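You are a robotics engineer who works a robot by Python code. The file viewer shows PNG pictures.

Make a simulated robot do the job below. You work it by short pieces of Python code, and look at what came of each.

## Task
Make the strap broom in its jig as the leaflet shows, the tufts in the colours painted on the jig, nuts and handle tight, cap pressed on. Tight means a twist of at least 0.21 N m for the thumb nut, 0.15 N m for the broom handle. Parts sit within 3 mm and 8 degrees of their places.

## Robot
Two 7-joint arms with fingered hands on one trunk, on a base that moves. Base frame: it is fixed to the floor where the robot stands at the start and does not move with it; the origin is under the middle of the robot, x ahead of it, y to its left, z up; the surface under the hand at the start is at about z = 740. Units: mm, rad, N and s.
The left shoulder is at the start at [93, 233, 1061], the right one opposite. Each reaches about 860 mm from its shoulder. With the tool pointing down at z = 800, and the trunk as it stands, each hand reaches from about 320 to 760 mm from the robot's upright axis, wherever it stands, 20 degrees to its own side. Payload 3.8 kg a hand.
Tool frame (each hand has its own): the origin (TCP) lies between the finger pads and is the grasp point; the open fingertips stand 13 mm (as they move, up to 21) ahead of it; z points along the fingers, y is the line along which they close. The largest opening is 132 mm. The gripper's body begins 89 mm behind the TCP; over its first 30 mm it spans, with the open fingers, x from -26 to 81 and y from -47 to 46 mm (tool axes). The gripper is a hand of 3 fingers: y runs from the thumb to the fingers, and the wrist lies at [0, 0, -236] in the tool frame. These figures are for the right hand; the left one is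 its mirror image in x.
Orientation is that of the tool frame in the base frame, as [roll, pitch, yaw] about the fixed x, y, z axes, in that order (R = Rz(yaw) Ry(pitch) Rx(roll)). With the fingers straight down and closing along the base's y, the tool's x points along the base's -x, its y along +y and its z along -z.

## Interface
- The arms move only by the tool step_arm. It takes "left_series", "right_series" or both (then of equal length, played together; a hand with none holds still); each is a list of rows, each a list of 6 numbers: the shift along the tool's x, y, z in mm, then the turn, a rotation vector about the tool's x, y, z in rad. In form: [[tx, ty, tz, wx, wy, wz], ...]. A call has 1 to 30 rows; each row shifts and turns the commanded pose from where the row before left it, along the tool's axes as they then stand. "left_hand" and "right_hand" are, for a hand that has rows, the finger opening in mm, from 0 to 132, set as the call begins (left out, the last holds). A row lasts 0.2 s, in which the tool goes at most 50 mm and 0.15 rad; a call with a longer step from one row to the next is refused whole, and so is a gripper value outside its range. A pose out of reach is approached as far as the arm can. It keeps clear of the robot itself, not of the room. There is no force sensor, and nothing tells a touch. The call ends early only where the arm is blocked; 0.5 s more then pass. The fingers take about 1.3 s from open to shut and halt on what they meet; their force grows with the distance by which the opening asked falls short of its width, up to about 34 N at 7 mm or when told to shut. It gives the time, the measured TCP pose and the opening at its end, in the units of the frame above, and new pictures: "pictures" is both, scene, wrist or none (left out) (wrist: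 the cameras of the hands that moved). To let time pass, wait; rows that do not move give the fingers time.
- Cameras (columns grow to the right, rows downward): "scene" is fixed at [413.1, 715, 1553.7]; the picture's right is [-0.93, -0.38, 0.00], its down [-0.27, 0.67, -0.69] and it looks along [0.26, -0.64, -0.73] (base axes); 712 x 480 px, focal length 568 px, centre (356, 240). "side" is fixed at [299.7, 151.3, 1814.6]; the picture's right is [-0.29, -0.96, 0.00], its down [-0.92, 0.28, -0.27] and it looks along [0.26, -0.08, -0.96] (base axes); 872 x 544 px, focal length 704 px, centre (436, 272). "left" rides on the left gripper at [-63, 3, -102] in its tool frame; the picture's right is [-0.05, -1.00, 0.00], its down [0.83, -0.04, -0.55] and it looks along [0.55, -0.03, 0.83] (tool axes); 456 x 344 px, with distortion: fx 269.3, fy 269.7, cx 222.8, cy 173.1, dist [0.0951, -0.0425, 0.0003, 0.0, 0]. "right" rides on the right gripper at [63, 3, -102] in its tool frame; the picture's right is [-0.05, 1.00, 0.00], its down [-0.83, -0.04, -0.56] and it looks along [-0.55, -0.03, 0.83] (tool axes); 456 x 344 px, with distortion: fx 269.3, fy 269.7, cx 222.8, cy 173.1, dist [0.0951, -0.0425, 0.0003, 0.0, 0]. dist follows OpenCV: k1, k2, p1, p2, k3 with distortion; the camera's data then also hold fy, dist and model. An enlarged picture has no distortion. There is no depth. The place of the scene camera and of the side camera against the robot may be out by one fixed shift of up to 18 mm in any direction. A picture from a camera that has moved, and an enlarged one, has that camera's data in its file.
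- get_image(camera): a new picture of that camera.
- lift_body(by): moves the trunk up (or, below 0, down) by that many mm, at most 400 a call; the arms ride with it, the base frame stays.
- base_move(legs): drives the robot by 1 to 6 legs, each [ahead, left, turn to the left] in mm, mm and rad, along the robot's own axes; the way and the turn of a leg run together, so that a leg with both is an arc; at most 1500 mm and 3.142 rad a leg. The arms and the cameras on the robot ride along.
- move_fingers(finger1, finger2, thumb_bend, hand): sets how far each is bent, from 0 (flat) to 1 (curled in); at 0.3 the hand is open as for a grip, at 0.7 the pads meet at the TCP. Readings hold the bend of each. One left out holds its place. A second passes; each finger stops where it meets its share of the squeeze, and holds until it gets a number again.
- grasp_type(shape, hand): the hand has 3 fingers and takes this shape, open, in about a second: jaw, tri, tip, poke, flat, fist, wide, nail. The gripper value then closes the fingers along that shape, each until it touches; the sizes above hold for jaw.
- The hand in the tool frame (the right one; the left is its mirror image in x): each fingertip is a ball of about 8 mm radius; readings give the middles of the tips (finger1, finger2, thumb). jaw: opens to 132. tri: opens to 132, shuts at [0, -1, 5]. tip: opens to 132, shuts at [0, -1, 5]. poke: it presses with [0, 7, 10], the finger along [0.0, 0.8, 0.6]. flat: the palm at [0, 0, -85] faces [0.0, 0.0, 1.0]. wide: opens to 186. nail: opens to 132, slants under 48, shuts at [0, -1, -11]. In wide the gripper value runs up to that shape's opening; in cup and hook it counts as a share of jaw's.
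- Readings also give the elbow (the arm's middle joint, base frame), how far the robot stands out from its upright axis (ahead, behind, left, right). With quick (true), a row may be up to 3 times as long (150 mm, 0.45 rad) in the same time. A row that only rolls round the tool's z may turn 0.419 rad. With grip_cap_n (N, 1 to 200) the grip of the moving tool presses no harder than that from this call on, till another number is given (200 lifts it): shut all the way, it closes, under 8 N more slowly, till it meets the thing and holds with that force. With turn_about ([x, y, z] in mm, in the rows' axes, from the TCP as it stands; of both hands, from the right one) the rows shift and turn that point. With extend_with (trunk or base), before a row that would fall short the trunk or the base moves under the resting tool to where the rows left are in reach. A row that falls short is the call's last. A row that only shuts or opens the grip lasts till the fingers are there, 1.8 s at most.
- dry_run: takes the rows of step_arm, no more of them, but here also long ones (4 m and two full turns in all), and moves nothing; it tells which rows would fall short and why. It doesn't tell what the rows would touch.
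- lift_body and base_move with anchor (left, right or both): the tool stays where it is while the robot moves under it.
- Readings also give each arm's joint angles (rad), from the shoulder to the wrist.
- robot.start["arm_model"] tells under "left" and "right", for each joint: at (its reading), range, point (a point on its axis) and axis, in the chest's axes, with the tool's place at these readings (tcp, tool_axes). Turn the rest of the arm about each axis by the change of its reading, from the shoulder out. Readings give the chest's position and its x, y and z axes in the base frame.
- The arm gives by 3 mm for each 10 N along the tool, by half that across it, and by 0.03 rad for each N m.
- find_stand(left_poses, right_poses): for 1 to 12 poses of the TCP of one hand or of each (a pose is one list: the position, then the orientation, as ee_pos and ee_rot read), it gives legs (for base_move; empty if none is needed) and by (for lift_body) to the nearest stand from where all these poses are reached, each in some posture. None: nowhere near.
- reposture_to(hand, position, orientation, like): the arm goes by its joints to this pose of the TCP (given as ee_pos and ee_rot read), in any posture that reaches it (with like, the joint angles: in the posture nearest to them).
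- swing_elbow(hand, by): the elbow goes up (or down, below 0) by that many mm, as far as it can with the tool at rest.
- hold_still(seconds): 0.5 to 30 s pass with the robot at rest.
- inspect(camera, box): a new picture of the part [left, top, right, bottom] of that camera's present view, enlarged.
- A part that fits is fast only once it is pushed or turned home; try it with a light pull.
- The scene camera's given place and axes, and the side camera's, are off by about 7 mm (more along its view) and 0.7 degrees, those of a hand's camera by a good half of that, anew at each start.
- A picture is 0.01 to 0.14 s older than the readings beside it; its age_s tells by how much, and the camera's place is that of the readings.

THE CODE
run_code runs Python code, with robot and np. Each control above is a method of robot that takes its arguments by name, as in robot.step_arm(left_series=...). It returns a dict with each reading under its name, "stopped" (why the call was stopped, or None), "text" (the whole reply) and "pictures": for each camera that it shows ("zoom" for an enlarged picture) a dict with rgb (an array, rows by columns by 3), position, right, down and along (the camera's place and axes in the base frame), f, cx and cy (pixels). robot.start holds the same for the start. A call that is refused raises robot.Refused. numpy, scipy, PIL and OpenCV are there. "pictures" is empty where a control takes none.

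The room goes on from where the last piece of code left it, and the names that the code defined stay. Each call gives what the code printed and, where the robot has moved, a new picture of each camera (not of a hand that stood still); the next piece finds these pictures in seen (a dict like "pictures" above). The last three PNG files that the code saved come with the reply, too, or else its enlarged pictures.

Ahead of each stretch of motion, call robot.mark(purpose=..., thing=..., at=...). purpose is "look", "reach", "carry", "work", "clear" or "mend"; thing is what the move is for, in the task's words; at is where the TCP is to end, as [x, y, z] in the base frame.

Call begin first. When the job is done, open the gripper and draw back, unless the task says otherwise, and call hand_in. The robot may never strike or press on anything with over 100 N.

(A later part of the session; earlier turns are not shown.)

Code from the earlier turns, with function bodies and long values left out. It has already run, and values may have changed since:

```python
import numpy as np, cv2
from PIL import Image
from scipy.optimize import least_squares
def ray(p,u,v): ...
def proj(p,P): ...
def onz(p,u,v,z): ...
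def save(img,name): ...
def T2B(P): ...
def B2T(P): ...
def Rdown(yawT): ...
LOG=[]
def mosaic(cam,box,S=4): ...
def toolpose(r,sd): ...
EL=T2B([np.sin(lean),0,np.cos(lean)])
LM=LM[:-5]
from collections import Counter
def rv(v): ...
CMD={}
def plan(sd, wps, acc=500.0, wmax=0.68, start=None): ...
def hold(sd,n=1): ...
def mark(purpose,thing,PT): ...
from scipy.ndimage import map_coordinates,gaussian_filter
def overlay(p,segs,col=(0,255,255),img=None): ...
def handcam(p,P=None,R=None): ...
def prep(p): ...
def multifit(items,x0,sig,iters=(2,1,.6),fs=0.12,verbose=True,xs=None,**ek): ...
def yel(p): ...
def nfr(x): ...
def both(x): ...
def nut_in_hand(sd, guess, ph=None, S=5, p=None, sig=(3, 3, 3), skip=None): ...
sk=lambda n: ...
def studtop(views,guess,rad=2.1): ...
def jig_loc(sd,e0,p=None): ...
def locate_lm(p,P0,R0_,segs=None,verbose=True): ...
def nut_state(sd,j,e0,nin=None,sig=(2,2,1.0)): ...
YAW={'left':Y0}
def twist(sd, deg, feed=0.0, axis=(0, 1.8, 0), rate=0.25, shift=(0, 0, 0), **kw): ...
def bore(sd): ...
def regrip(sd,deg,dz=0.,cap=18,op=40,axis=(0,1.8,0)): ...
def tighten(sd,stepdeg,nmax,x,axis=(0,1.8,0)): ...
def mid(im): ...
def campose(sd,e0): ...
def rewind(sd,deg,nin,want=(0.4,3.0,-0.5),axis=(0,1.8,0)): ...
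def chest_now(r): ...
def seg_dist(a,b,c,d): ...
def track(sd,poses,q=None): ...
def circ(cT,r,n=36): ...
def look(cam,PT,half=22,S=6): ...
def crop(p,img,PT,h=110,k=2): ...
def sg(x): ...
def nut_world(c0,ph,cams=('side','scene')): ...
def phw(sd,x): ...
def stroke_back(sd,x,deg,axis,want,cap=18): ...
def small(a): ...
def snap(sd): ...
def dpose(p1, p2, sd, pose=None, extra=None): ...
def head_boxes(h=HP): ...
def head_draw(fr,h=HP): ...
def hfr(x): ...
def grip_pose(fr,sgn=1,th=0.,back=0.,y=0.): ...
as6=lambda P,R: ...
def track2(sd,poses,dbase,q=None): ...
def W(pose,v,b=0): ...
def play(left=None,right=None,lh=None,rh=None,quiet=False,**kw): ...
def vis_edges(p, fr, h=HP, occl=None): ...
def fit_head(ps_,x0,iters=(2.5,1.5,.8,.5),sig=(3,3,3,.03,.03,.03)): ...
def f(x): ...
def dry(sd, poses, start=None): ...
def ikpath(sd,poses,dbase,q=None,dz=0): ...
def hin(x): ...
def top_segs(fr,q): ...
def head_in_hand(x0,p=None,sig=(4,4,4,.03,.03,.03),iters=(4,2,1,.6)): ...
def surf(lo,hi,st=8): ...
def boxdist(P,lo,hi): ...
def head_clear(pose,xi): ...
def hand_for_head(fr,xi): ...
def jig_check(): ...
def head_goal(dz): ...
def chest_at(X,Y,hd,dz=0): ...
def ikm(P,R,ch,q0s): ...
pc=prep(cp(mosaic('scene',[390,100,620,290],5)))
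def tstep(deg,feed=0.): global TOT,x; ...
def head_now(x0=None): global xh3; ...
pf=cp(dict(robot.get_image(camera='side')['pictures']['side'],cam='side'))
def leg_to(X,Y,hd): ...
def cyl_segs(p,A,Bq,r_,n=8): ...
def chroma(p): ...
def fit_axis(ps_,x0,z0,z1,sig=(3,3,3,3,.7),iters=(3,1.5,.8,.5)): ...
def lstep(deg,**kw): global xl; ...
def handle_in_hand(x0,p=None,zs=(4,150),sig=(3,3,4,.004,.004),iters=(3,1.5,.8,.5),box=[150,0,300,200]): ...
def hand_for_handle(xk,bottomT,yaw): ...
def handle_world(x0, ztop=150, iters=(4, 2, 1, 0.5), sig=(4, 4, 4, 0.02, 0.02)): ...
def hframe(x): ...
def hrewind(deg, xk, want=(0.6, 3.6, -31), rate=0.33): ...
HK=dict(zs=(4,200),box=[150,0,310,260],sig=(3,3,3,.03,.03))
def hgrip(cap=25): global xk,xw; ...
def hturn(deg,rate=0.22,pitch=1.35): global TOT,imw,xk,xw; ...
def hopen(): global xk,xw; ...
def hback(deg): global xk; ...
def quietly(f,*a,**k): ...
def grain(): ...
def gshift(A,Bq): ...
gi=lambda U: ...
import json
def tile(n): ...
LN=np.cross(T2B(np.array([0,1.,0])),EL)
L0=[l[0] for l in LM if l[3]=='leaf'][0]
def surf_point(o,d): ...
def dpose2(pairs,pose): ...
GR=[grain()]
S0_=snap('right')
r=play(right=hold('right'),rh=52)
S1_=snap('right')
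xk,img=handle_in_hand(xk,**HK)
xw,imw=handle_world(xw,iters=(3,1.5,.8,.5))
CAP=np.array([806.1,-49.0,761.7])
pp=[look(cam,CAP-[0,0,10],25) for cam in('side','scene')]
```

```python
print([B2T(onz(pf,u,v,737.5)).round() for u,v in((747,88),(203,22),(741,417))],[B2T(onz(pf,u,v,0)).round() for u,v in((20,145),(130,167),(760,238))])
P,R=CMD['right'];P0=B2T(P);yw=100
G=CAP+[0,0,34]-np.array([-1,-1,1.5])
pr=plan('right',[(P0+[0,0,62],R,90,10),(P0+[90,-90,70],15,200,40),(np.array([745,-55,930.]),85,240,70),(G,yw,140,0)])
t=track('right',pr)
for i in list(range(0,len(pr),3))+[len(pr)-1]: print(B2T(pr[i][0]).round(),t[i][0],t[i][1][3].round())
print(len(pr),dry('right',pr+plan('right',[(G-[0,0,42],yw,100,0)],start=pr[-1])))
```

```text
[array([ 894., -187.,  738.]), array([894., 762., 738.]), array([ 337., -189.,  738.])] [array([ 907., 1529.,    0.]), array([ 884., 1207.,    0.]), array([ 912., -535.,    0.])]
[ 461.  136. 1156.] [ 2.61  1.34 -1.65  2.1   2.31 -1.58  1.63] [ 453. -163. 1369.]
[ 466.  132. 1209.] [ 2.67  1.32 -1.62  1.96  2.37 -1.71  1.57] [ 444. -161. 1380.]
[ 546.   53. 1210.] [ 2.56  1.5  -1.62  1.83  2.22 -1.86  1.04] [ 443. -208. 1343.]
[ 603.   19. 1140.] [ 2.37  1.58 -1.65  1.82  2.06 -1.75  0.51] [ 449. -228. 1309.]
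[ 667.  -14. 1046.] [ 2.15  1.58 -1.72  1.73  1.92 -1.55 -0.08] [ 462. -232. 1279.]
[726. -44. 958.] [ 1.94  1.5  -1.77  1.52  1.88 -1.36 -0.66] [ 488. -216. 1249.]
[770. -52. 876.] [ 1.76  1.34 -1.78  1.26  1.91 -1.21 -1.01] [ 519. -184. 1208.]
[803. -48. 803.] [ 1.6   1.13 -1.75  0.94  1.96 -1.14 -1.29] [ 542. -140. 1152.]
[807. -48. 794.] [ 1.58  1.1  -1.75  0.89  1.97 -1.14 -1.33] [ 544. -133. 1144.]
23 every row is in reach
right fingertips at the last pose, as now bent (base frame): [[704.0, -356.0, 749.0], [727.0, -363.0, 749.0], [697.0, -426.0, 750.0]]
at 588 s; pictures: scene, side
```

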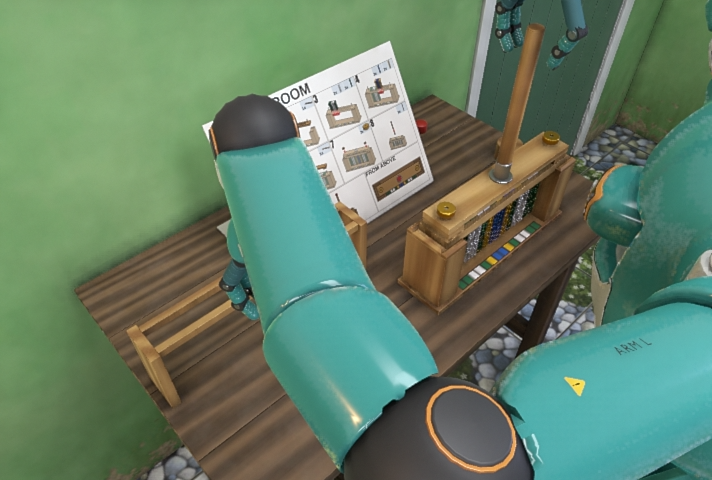

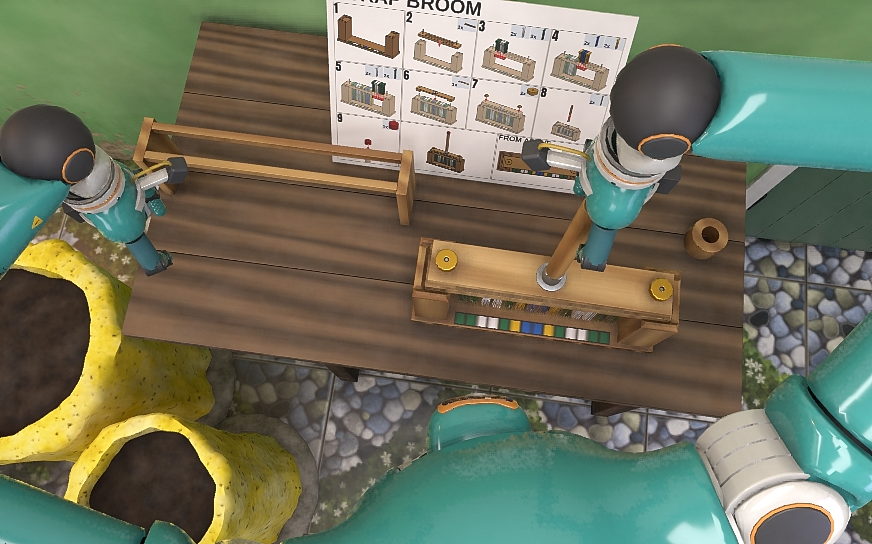

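```python
yw=132
pr=plan('right',[(P0+[0,0,64],R,90,10),(P0+[90,-90,72],20,200,40),(np.array([745,-58,930.]),112,240,70),(G,yw,140,0)])
print(len(pr),dry('right',pr+plan('right',[(G-[0,0,42],yw,100,0)],start=pr[-1])))
mark('reach','cap',CAP-[0,0,6])
r=play(right=pr);YAW['right']=yw
p=prep(mosaic('right',[160,40,290,190],5));save(p['rgb'],'a.png')
pp=[look(cam,CAP-[0,0,10],25) for cam in('side',)]
save(np.hstack([crop(p_,i_,CAP-[0,0,10],100,2) for p_ in pp for i_ in(p_['rgb'],overlay(p_,circ(CAP,14.5)[::3]+circ(CAP*[1,1,0]+[0,0,737.5],14.5)[::3]))]),'b.png')
```

```text
26 every row is in reach
right fingertips at the last pose, as now bent (base frame): [[686.0, -363.0, 750.0], [709.0, -356.0, 750.0], [716.0, -426.0, 751.0]]
t 594.0 right rows 26 T [806.04 -54.26 797.8 ] err [-1.06 -6.26  3.6 ] rot [ -5.3   2.  -10.3] open 51.9 q [ 1.53  1.08 -1.72  0.85  1.97 -1.15 -1.91]
at 594 s; pictures: scene, right, side, a.png, b.png
```

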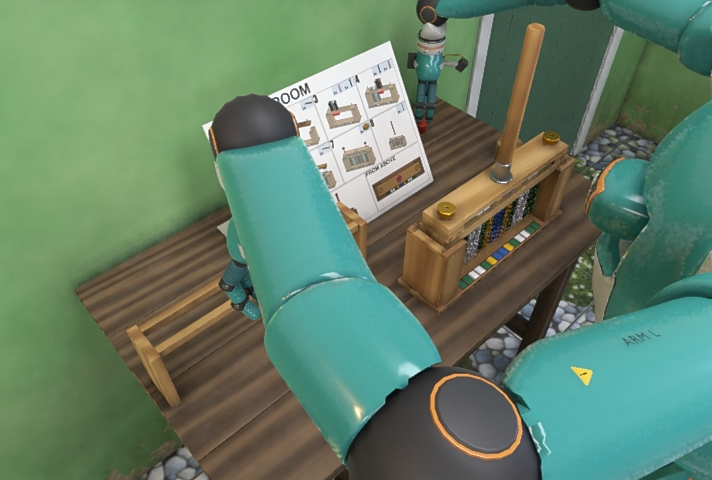

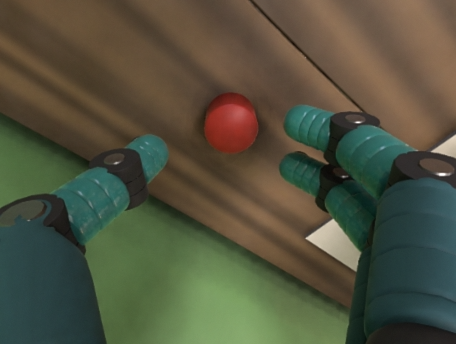

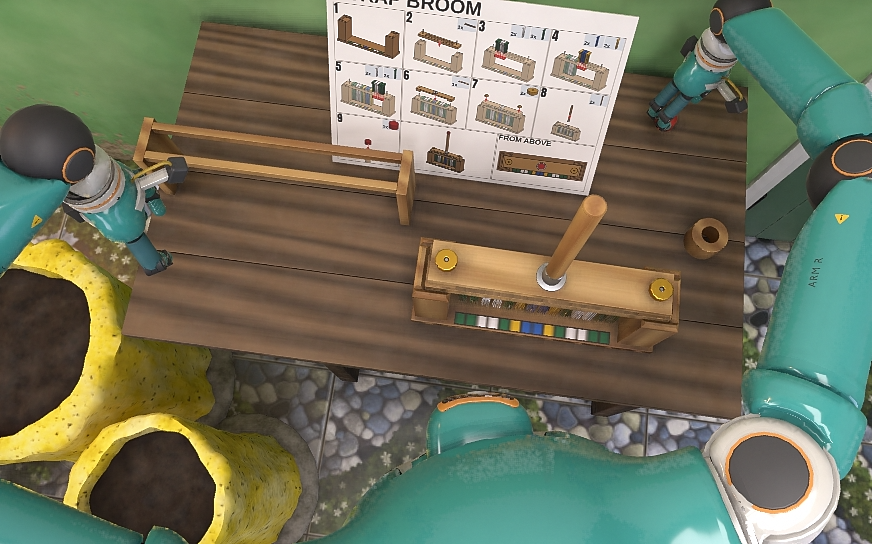

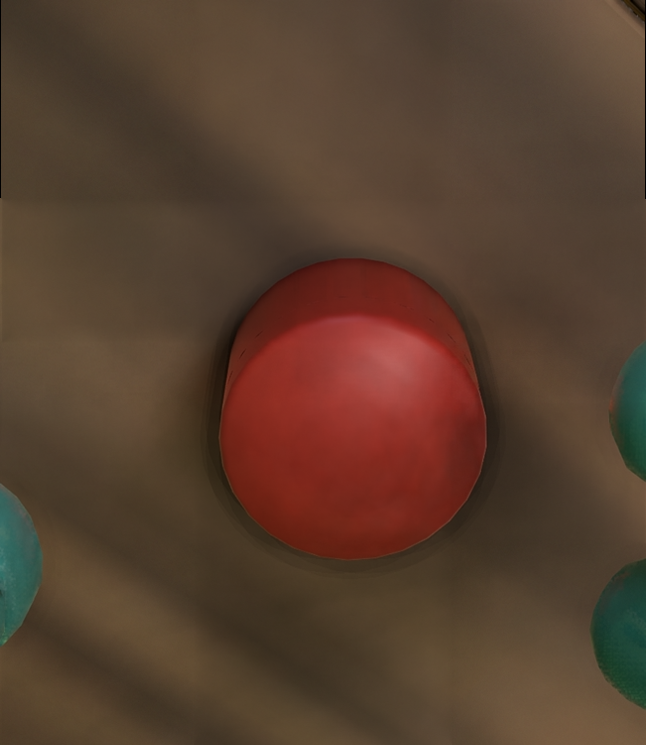

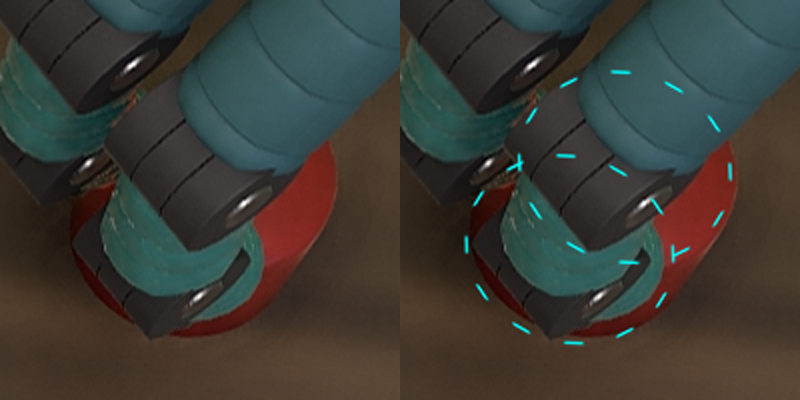

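```python
def red(p):
    q=dict(p);a=p['rgb'].astype(np.float32)+4;q['_g']=gaussian_filter(120*np.log(a[...,0]/a[...,1]),1.0);return q
def cap_segs(p,B0,U,Rc,H,skip=None):
    # silhouette of the cap: bottom centre B0, U = its axis (up)
    S=cyl_segs(p,B0+1*U,B0+(H-1)*U,Rc,2);v=p['position']-B0;v=v-U*(v@U);v/=np.linalg.norm(v);t=np.cross(U,v)
    for a in np.linspace(-1.25,1.25,11):
        for s_,z in((1,0),(-1,H)):
            n=s_*(np.cos(a)*v+np.sin(a)*t);tt=np.cross(U,n);c=B0+z*U+Rc*n;S.append((c-1.2*tt,c+1.2*tt,n,0))
    return [s_ for s_ in S if skip is None or not skip(s_[2])]
def cap_in_hand(x0,sig,p=None,skip=None,box=None):
    p=p or prep(mosaic('right',box or [170,80,290,215],5));q=handcam(p,np.zeros(3),np.eye(3));qr=red(q)
    def sg(x):
        U=np.array([x[5],x[6],-1.]);return qr,cap_segs(q,np.array(x[:3]),U/np.linalg.norm(U),x[3],x[4],skip)
    x=multifit([sg],x0,sig,iters=(4,2,1,.5),thr=6,step=1.2);return x,overlay(q,sg(x)[1])
for s3,sR in((1.5,.02),(.05,1),(5,.02)):
    xc,img=cap_in_hand([0,4,60.3,14.5,21,0,0],[4,4,s3,sR,3,.002,.002],p);print(xc)
save(img,'a.png')
```

```text
fit [(65, 0.151)]
[-3.18  3.96 55.61 14.51 21.74  0.   -0.  ]
fit [(67, 0.047)]
[-5.87  3.92 60.3  15.62 19.58 -0.   -0.  ]
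fit [(68, 0.039)]
[-1.21  3.9  48.96 14.5  18.39 -0.    0.  ]
at 594 s; pictures: a.png
```

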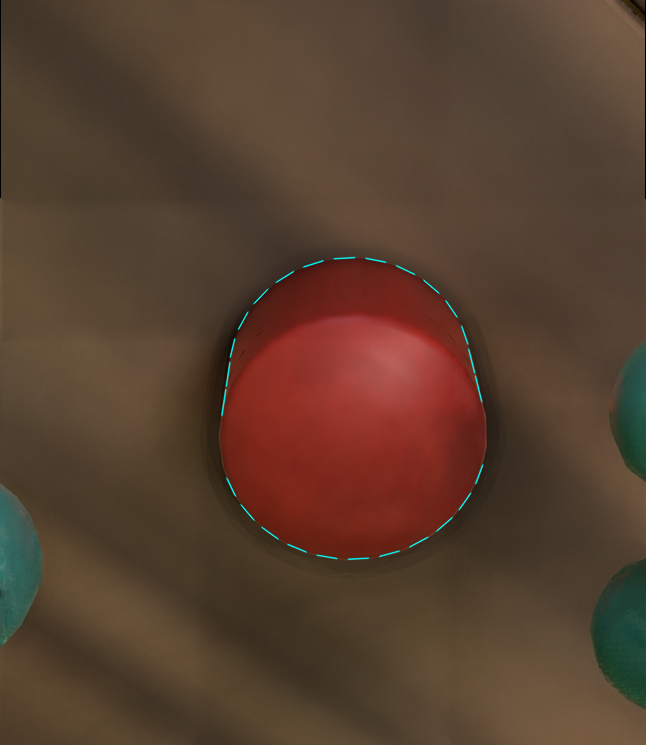

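```python
def upz(p,box,S):
    l,t,r_,b=box;q=dict(p);q['rgb']=cv2.resize(p['rgb'][t:b,l:r_],None,fx=S,fy=S,interpolation=cv2.INTER_CUBIC);q['f']=p['f']*S;q['cx']=(p['cx']-l)*S;q['cy']=(p['cy']-t)*S;q.pop('_g',None);q.pop('fy',None);return q
pA=upz(pf,[640,95,692,145],6);pB=upz(pc,[100,310,230,460],1)
its=[(lambda x,p=red(p_):(p,cap_segs(p,T2B([x[0],x[1],737.5]),np.array([0,0,1.]),x[2],x[3]))) for p_ in(pA,pB)]
xx=multifit(its,[806,-49,15,20],[3,3,1.5,3],iters=(3,2,1),thr=6,step=1.2);print(xx)
a,b=[overlay(p_,it(xx)[1]) for p_,it in zip((pA,pB),its)];save(np.hstack([a,cv2.resize(b,(260,300))]),'a.png')
Pm,Rm=toolpose(r,'right');print(Rm.T@(T2B([xx[0],xx[1],737.5])-Pm))
```

```text
fit [(63, 0.131), (0, None)]
[808.6  -50.56  15.19  18.47]
[-4.66  1.24 60.27]
at 594 s; pictures: a.png
```

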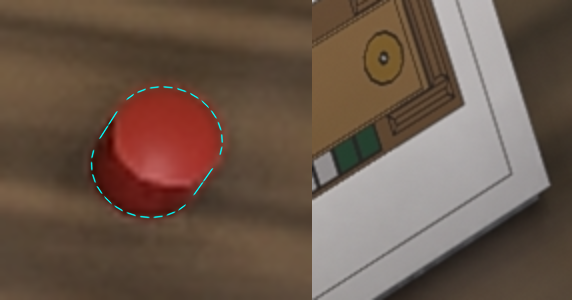

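```python
xc,img=cap_in_hand([-5.4,4,59.3,15.5,19.5,0,0],[4,4,3,.02,.3,.002,.002],p);print(xc)
P,R=CMD['right'];G=B2T(P+R@(xc[:3]-np.array([0.3,1.0,18.8])))
r=play(right=plan('right',[(G+[0,0,20],R,50,6),(G,R,25,0)]),grip_cap_n=25)
xc,img=cap_in_hand([0.3,1,18.8,15.5,19.5,0,0],[4,4,3,.02,.3,.002,.002]);print(xc,r['right_fingertips']);save(img,'a.png')
```

```text
fit [(67, 0.044)]
[-5.38  3.92 59.11 15.5  19.45 -0.   -0.  ]
t 595.6 right rows 7 T [808.35 -49.53 756.  ] err [-1.02 -7.5   2.11] rot [ -5.3   2.  -10.3] open 51.9 q [ 1.45  0.98 -1.69  0.71  1.97 -1.12 -1.96]
fit [(66, 0.043)]
[ 0.19  1.33 17.8  15.5  19.52 -0.   -0.  ] [[11.9, 33.3, 4.7], [-12.1, 33.7, 5.1], [-0.6, -34.6, 4.3]]
at 596 s; pictures: scene, right, side, a.png
```

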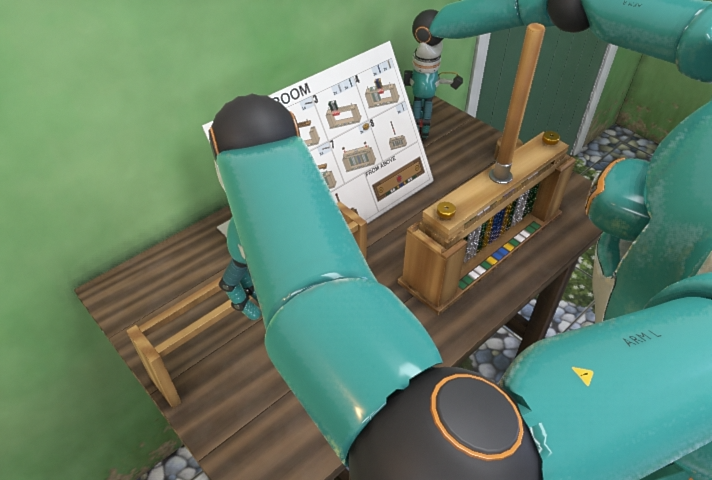

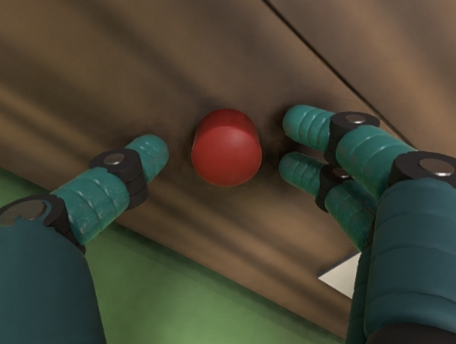

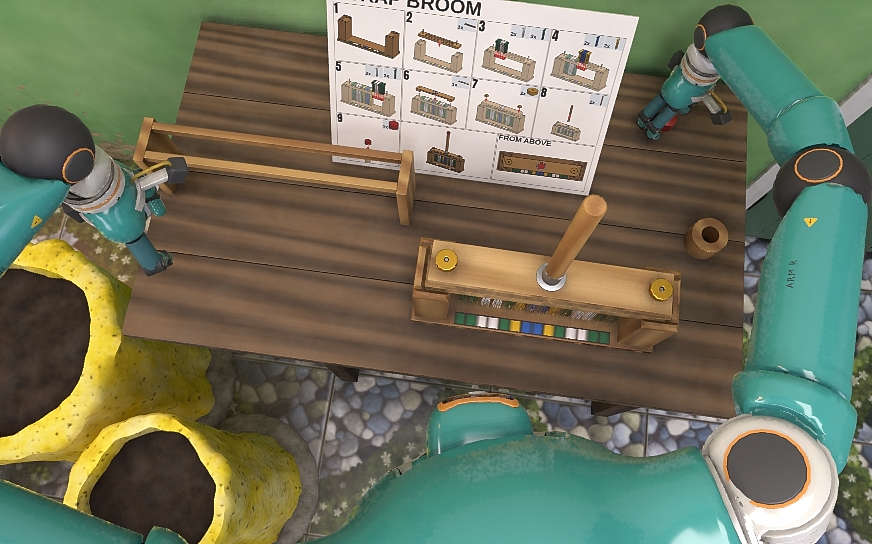

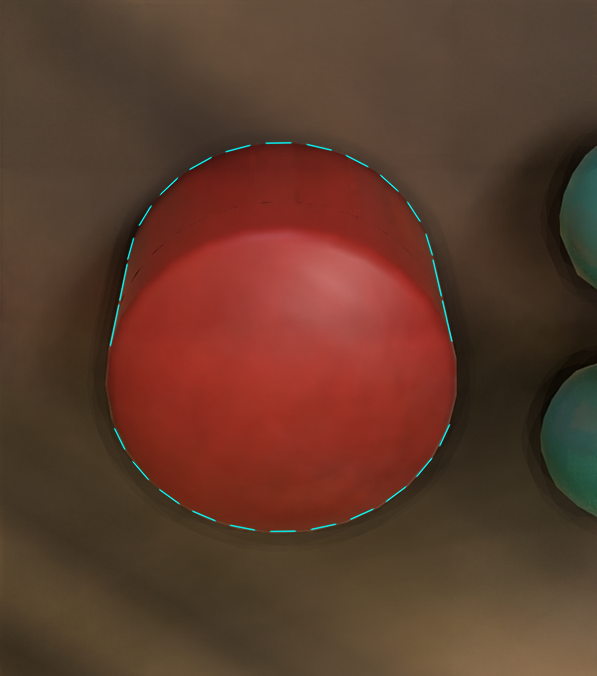

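```python
r=play(right=hold('right'),rh=0,grip_cap_n=25)
skc=lambda n:abs(n[1])>0.62
xc,img=cap_in_hand(xc,[3,3,1,.02,.02,.03,.03],skip=skc);print(xc,r['right_fingertips']);save(img,'a.png')
HTOP=np.r_[xw[:2]+260*xw[3:5],xw[2]+260];print(HTOP)
pp=[look(cam,HTOP,22) for cam in('side','scene')]
save(np.hstack([crop(p_,overlay(p_,circ(HTOP,10.5)[::3]+circ(HTOP-[0,0,1.5],12)[::3]),HTOP,110,2) for p_ in pp]),'b.png')
```

```text
t 597.5 right rows 1 T [808.35 -49.75 756.3 ] err [-1.02 -7.73  2.41] rot [ -5.3   2.  -10.3] open 23.4 q [ 1.45  0.98 -1.69  0.71  1.97 -1.12 -1.96]
fit [(20, 0.037)]
[ 0.1   2.7  16.58 15.5  19.52 -0.01  0.01] [[12.5, 19.0, 5.3], [-12.0, 18.5, 4.9], [-0.3, -17.4, 2.9]]
[ 464.51  137.47 1178.17]
at 598 s; pictures: scene, right, side, a.png, b.png
```

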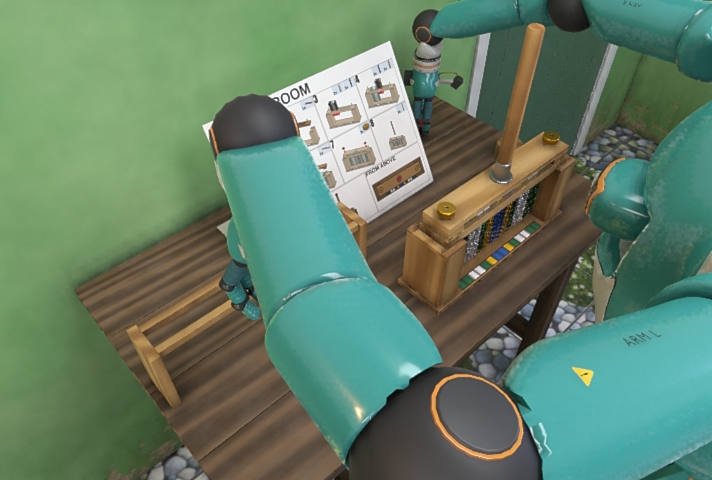

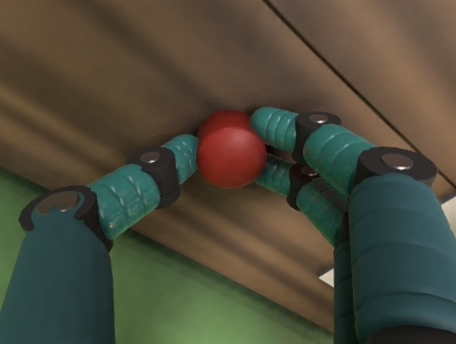

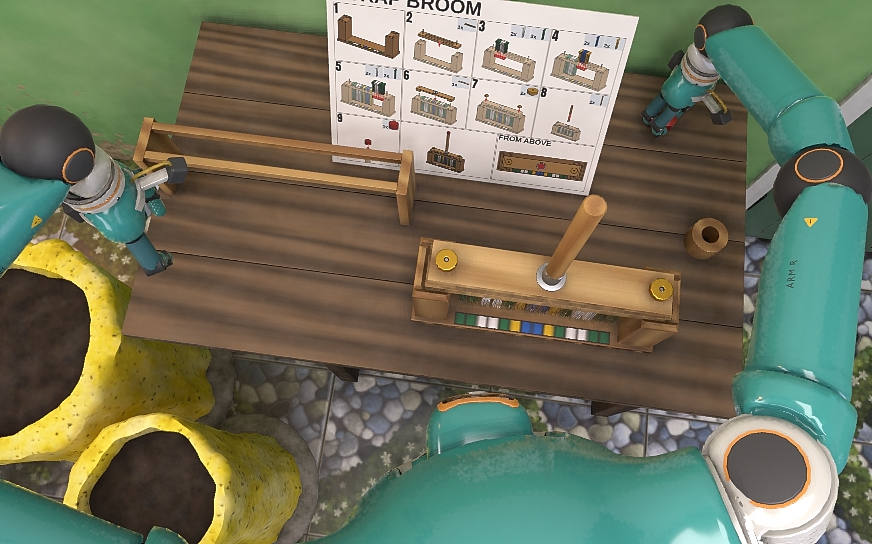

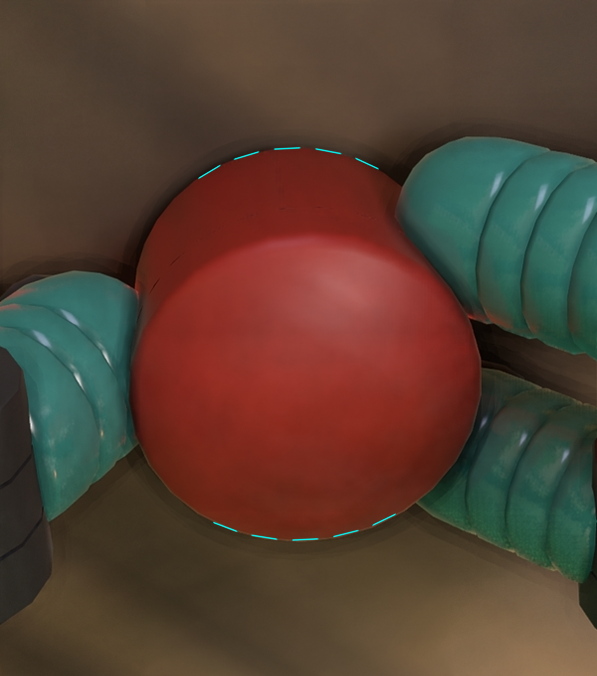

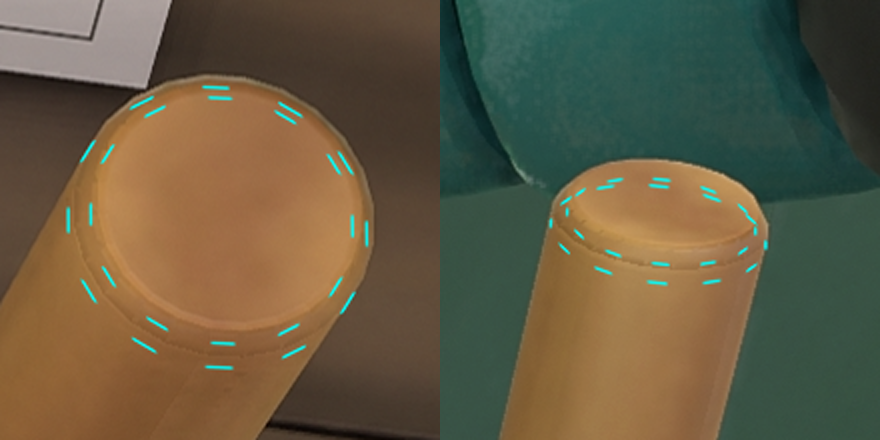

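```python
HTOP=np.array([464.5,137.5,1180.5]);P,R=CMD['right'];P0=B2T(P);yw=60;Rg=Rdown(yw);eR=np.array([0,-1.5,1])
G=HTOP-B2T(Rg@np.array([27,2.7,38]))-eR
pr=plan('right',[(P0+[0,0,35],R,80,15),(np.array([745,-50,930.]),115,220,60),(np.array([565,55,1225.]),70,230,50),(G,yw,110,0)])
t=track('right',pr)
for i in list(range(0,len(pr),3))+[len(pr)-1]: print(B2T(pr[i][0]).round(),t[i][0],t[i][1][3].round())
txt=dry('right',pr);print(len(pr),txt);assert 'every row' in txt
mark('carry','cap',HTOP+[0,0,3])
r=play(right=pr);YAW['right']=yw
p=prep(mosaic('right',[150,0,310,220],4))
xk,img=handle_in_hand([27,2.7,38,0,0],p=p,zs=(4,150),sig=(4,4,4,.005,.005),iters=(5,3,1.5,.8,.5));print(xk,xk[3:]*1000)
xc,img2=cap_in_hand(xc,[3,3,1,.02,.02,.03,.03],skip=skc);print(xc,r['right_fingertips']);save(img,'a.png');save(img2,'b.png')
```

```text
[809. -42. 763.] [ 1.47  0.98 -1.69  0.72  1.96 -1.13 -1.95] [ 543. -110. 1117.]
[783. -45. 847.] [ 1.64  1.23 -1.73  1.12  1.91 -1.18 -1.65] [ 528. -163. 1187.]
[725. -38. 963.] [ 1.89  1.47 -1.74  1.5   1.88 -1.36 -1.19] [ 488. -212. 1253.]
[ 657.    1. 1074.] [ 2.14  1.55 -1.67  1.72  1.95 -1.59 -0.67] [ 462. -225. 1293.]
[ 589.   41. 1185.] [ 2.38  1.5  -1.59  1.76  2.11 -1.82 -0.17] [ 451. -209. 1333.]
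[ 526.   89. 1221.] [ 2.51  1.4  -1.56  1.83  2.25 -1.84  0.24] [ 448. -184. 1361.]
[ 487.  123. 1218.] [ 2.56  1.33 -1.55  1.9   2.32 -1.77  0.47] [ 448. -163. 1376.]
[ 487.  123. 1218.] [ 2.56  1.33 -1.55  1.9   2.32 -1.77  0.47] [ 448. -163. 1376.]
19 every row is in reach
right fingertips at the last pose, as now bent (base frame): [[501.0, -76.0, 1214.0], [515.0, -96.0, 1214.0], [477.0, -107.0, 1216.0]]
t 601.8 right rows 19 T [ 487.01  121.59 1220.2 ] err [ 0.48 -1.57  2.7 ] rot [ -1.5  -3.7 -16.9] open 23.0 q [ 2.57  1.33 -1.56  1.9   2.32 -1.77  0.48]
fit [(122, 0.018)]
[28.2   2.17 43.03  0.    0.  ] [2.7  1.37]
fit [(20, 0.021)]
[-0.09  2.31 16.24 15.5  19.52 -0.01  0.01] [[12.7, 18.3, 5.0], [-12.2, 17.6, 4.6], [1.1, -20.4, 3.0]]
at 602 s; pictures: scene, right, side, a.png, b.png
```

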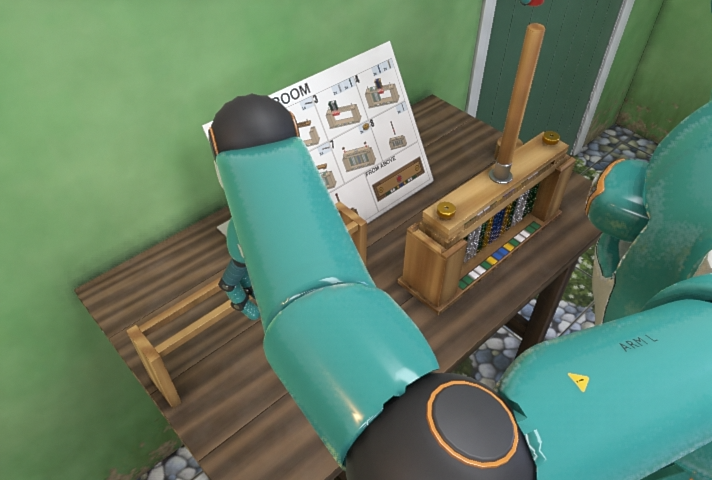

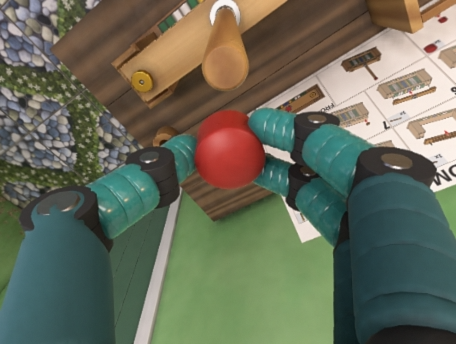

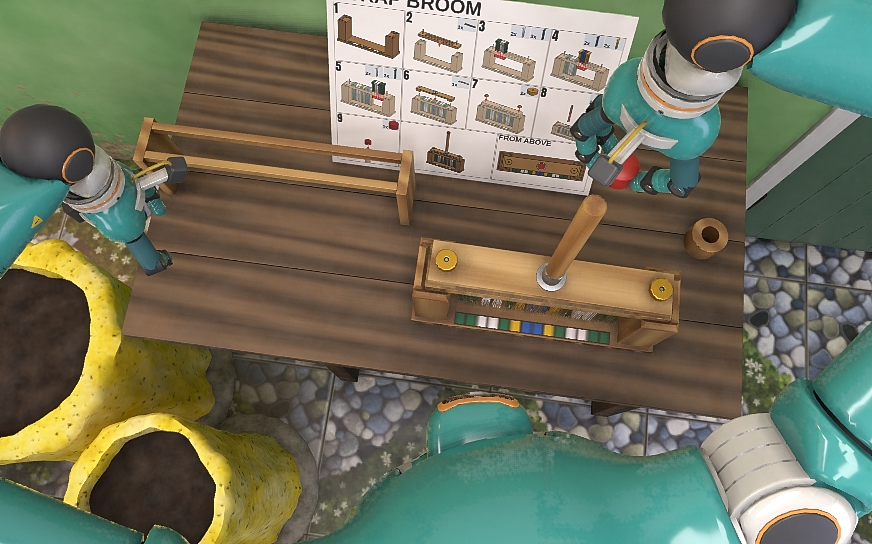

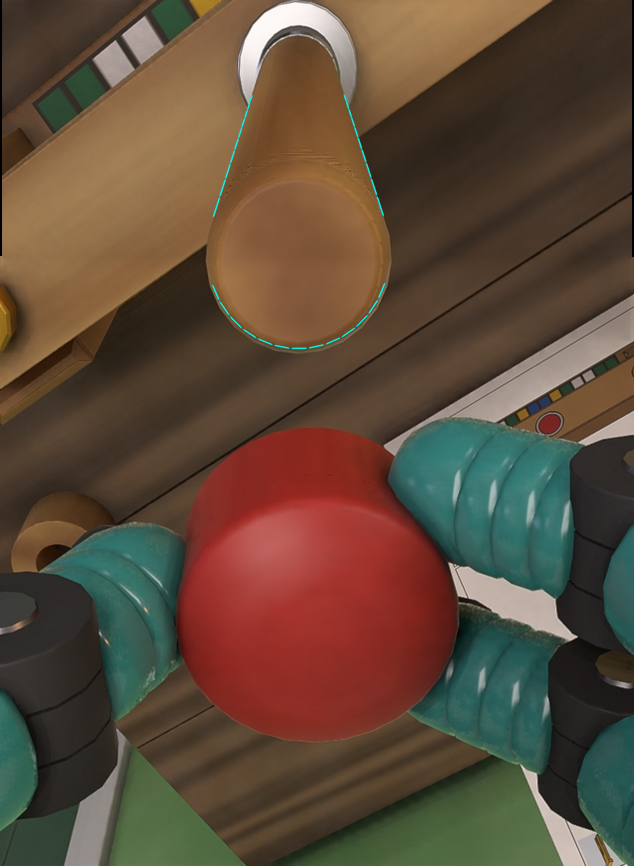

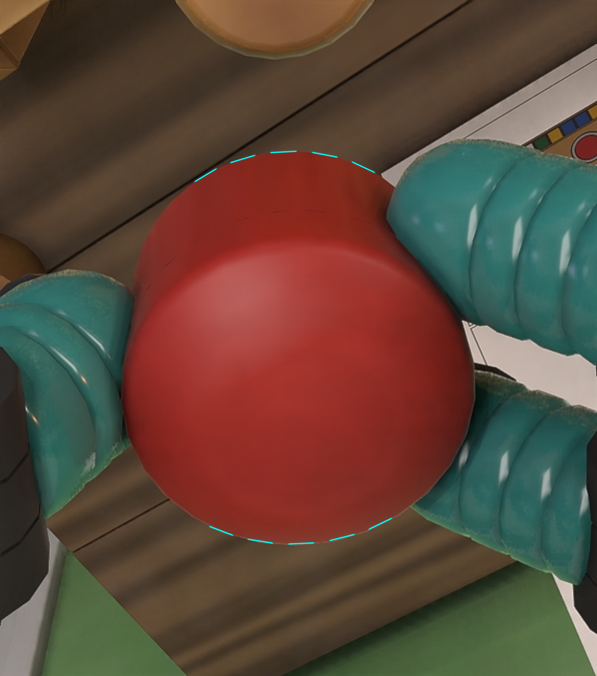

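```python
P,R=CMD['right'];d=np.array([28.2,-0.1,19.3])
r=play(right=plan('right',[W((P+R@(d*[.95,1,.55]),R),45,6),W((P+R@d,R),20)],acc=200),grip_cap_n=200)
p=prep(mosaic('right',[170,0,290,215],5));q=handcam(p,np.zeros(3),np.eye(3))
xc,img=cap_in_hand(xc,[3,3,1,.02,.02,.03,.03],p=p,skip=skc);print(xc)
def shaft(q,x0,z0,z1,sig=(3,3,.004,.004)):
    qc=chroma(q);sg=lambda x:(qc,cyl_segs(q,np.array([x[0]+z0*x[2],x[1]+z0*x[3],z0]),np.array([x[0]+z1*x[2],x[1]+z1*x[3],z1]),12.03,10))
    x=multifit([sg],x0,sig,iters=(3,1.5,.8,.5),thr=3,step=2);return x,sg(x)[1]
xs_,S_=shaft(q,[0,2.2,.002,.001],45,230);print('shaft at cap mouth',xs_[:2]+20*xs_[2:],xs_[2:]*1000);save(overlay(q,S_,img=img),'a.png')
def cap_world(x0):
    p=look('scene',x0-[0,0,5],30);pr_=red(p);pcx=chroma(p)
    xh_=multifit([lambda x:(pcx,cyl_segs(p,T2B([x[0],x[1],1120]),T2B([x[0],x[1],1158]),12.03,4))],HTOP[:2],[1,1],iters=(2,1,.5),thr=4,verbose=False)
    sgc=lambda x:(pr_,[s_ for s_ in cap_segs(p,T2B(x[:3]),np.array([0,0,1.]),15.5,19.5)])
    x=multifit([sgc],[xh_[0],xh_[1],x0[2]],[2,2,4],iters=(3,1.5,.8),thr=8,step=1.2)
    lat=(x[:2]-xh_)@np.array([np.cos(.52),np.sin(.52)]);print('handle',xh_,'cap bottom',x,'lateral(30deg)',lat.round(2))
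    return x,np.hstack([p['rgb'],overlay(p,sgc(x)[1])])
xcw,im=cap_world(HTOP+[0,0,5]);save(im,'b.png')
```

```text
t 603.3 right rows 6 T [ 463.26  136.17 1200.  ] err [ 1.2 -1.   1.8] rot [ -2.5  -3.1 -16.9] open 23.1 q [ 2.56  1.31 -1.54  1.99  2.33 -1.7   0.57]
fit [(20, 0.015)]
[-0.16  2.54 16.06 15.5  19.52 -0.    0.01]
fit [(139, 0.028)]
shaft at cap mouth [-0.21  1.1 ] [2.49 1.77]
fit [(36, 0.146)]
handle [464.35 137.92] cap bottom [ 464.84  139.55 1185.8 ] lateral(30deg) 1.24
at 603 s; pictures: scene, right, side, a.png, b.png
```

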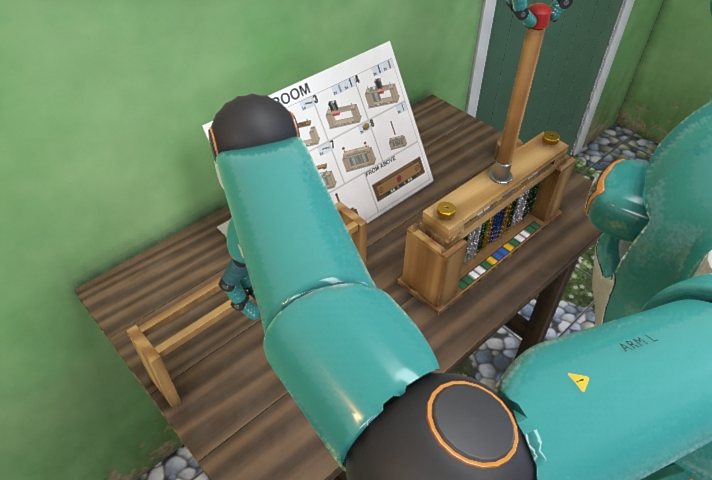

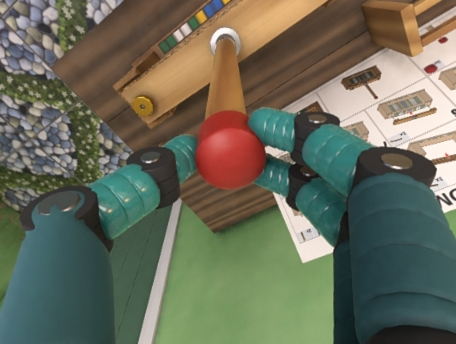

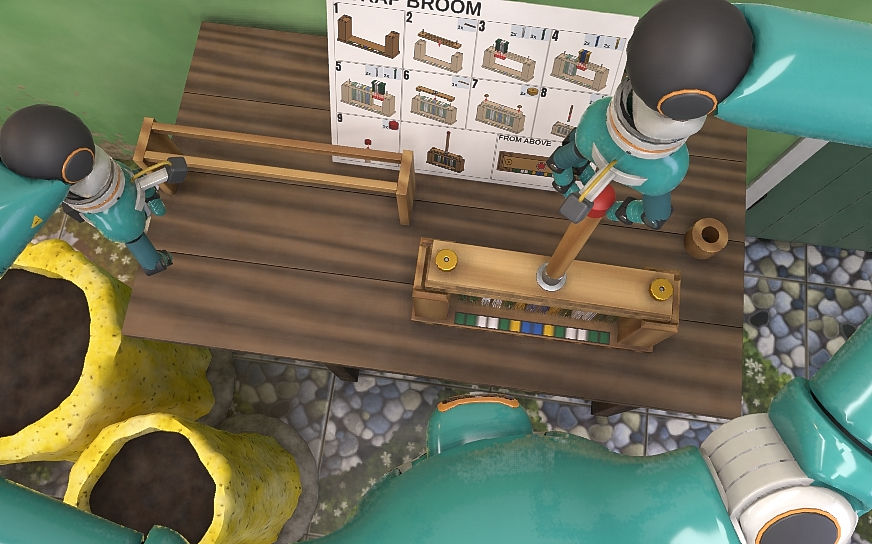

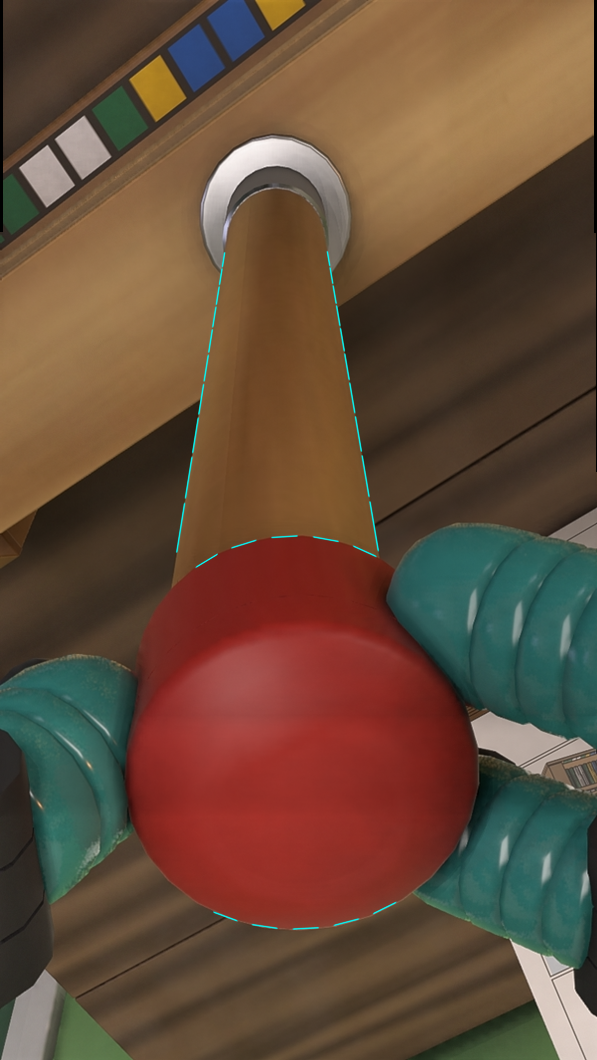

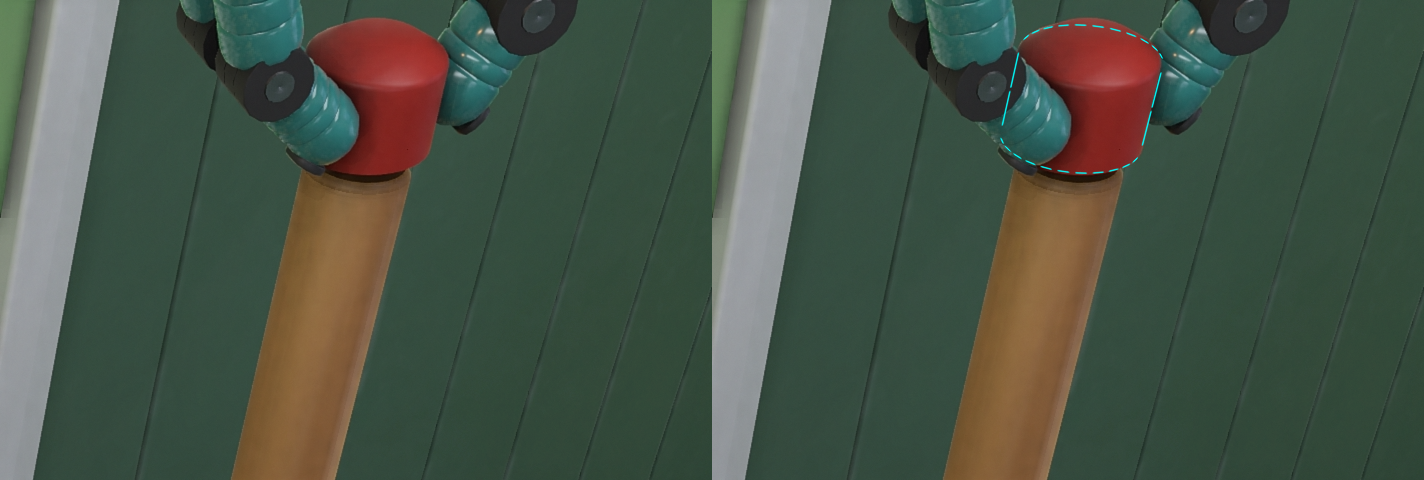

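```python
P,R=CMD['right']
r=play(right=plan('right',[W((P+R@np.array([0,-1.4,2]),R),6,0.4),W((P+R@np.array([0,-1.4,12.5]),R),10)],acc=100))
def cap_state(zguess):
    global xc,xs_,xcw
    p=prep(mosaic('right',[170,0,290,215],5));q=handcam(p,np.zeros(3),np.eye(3))
    xc,img=cap_in_hand(xc,[3,3,1,.02,.02,.03,.03],p=p,skip=skc);print('cap in hand',xc[:3],(xc[5:]*1000).round())
    xs_,S_=shaft(q,xs_,45,230);print('shaft at cap mouth',xs_[:2]+20*xs_[2:],xs_[2:]*1000)
    xcw,im=cap_world(np.r_[HTOP[:2],zguess]);print('on by',(HTOP[2]-xcw[2]).round(2));save(im,'b.png');save(cv2.resize(overlay(q,S_,img=img),None,fx=.6,fy=.6,interpolation=cv2.INTER_AREA),'a.png')
quietly(cap_state,1174)
```

```text
t 605.2 right rows 8 T [ 460.91  135.07 1187.1 ] err [-0.46 -0.9   1.4 ] rot [ -1.5  -3.7 -16.9] open 23.1 q [ 2.56  1.32 -1.57  2.03  2.32 -1.66  0.57]
cap in hand [-0.16  2.55 16.02] [-3. 14.]
shaft at cap mouth [-0.55  2.93] [2.31 1.84]
handle [464.27 137.89] cap bottom [ 463.29  138.55 1172.96] lateral(30deg) -0.52
on by 7.54
at 605 s; pictures: scene, right, side, b.png, a.png
```

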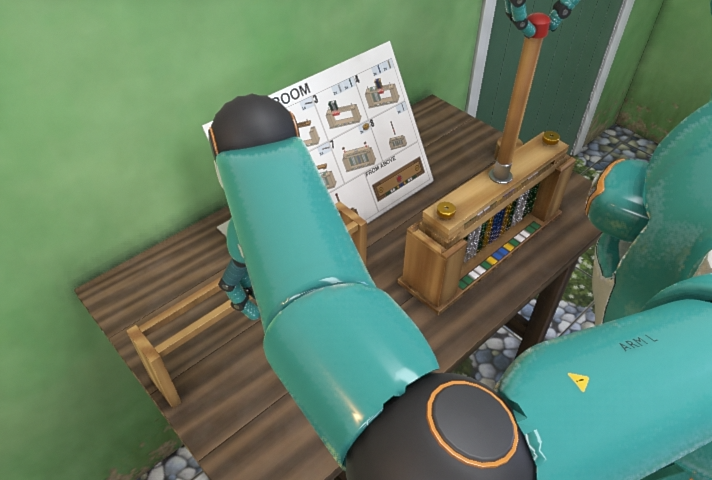

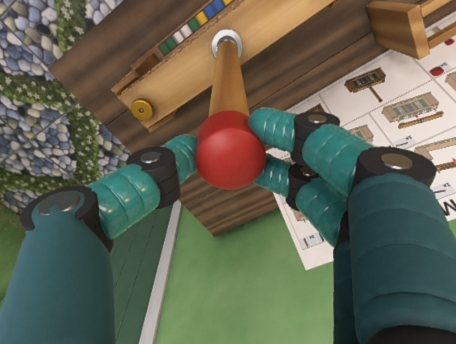

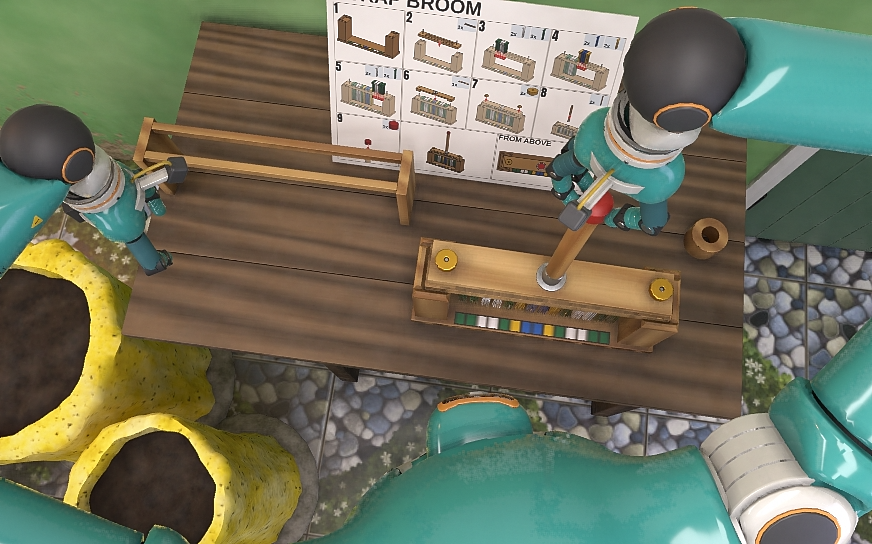

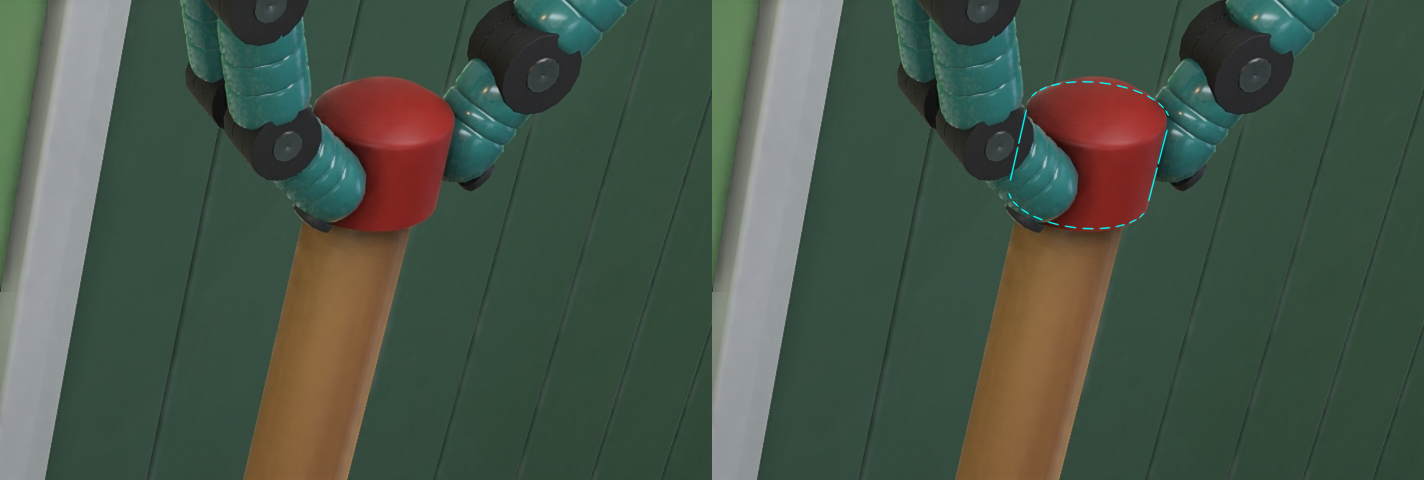

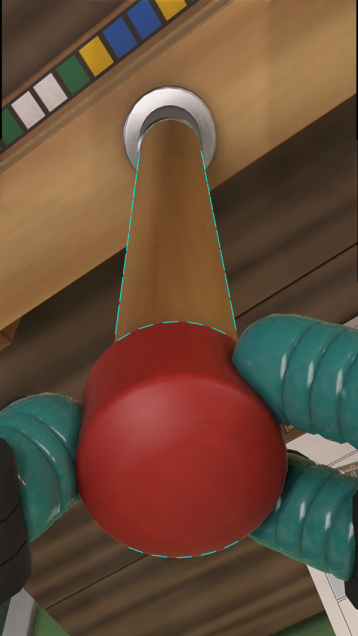

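```python
P,R=CMD['right'];mark('work','cap',B2T(P)-[0,0,8])
r=play(right=plan('right',[W((P+R@np.array([-0.2,0.3,9.]),R),10)],acc=100));print(r['right_fingertips'])
quietly(cap_state,1167)
```

```text
t 606.6 right rows 5 T [ 461.13  135.06 1180.6 ] err [-0.56 -1.06  3.9 ] rot [  0.2  -4.8 -16.9] open 23.2 q [ 2.55  1.32 -1.57  2.05  2.31 -1.65  0.58]
[[12.2, 17.3, 3.9], [-12.1, 17.8, 4.2], [-0.3, -17.4, 3.0]]
cap in hand [-0.15  2.5  15.65] [-3. 14.]
shaft at cap mouth [-0.59  2.85] [ 2.28 -0.95]
handle [464.23 137.88] cap bottom [ 462.99  139.07 1167.31] lateral(30deg) -0.49
on by 13.19
at 607 s; pictures: scene, right, side, b.png, a.png
```

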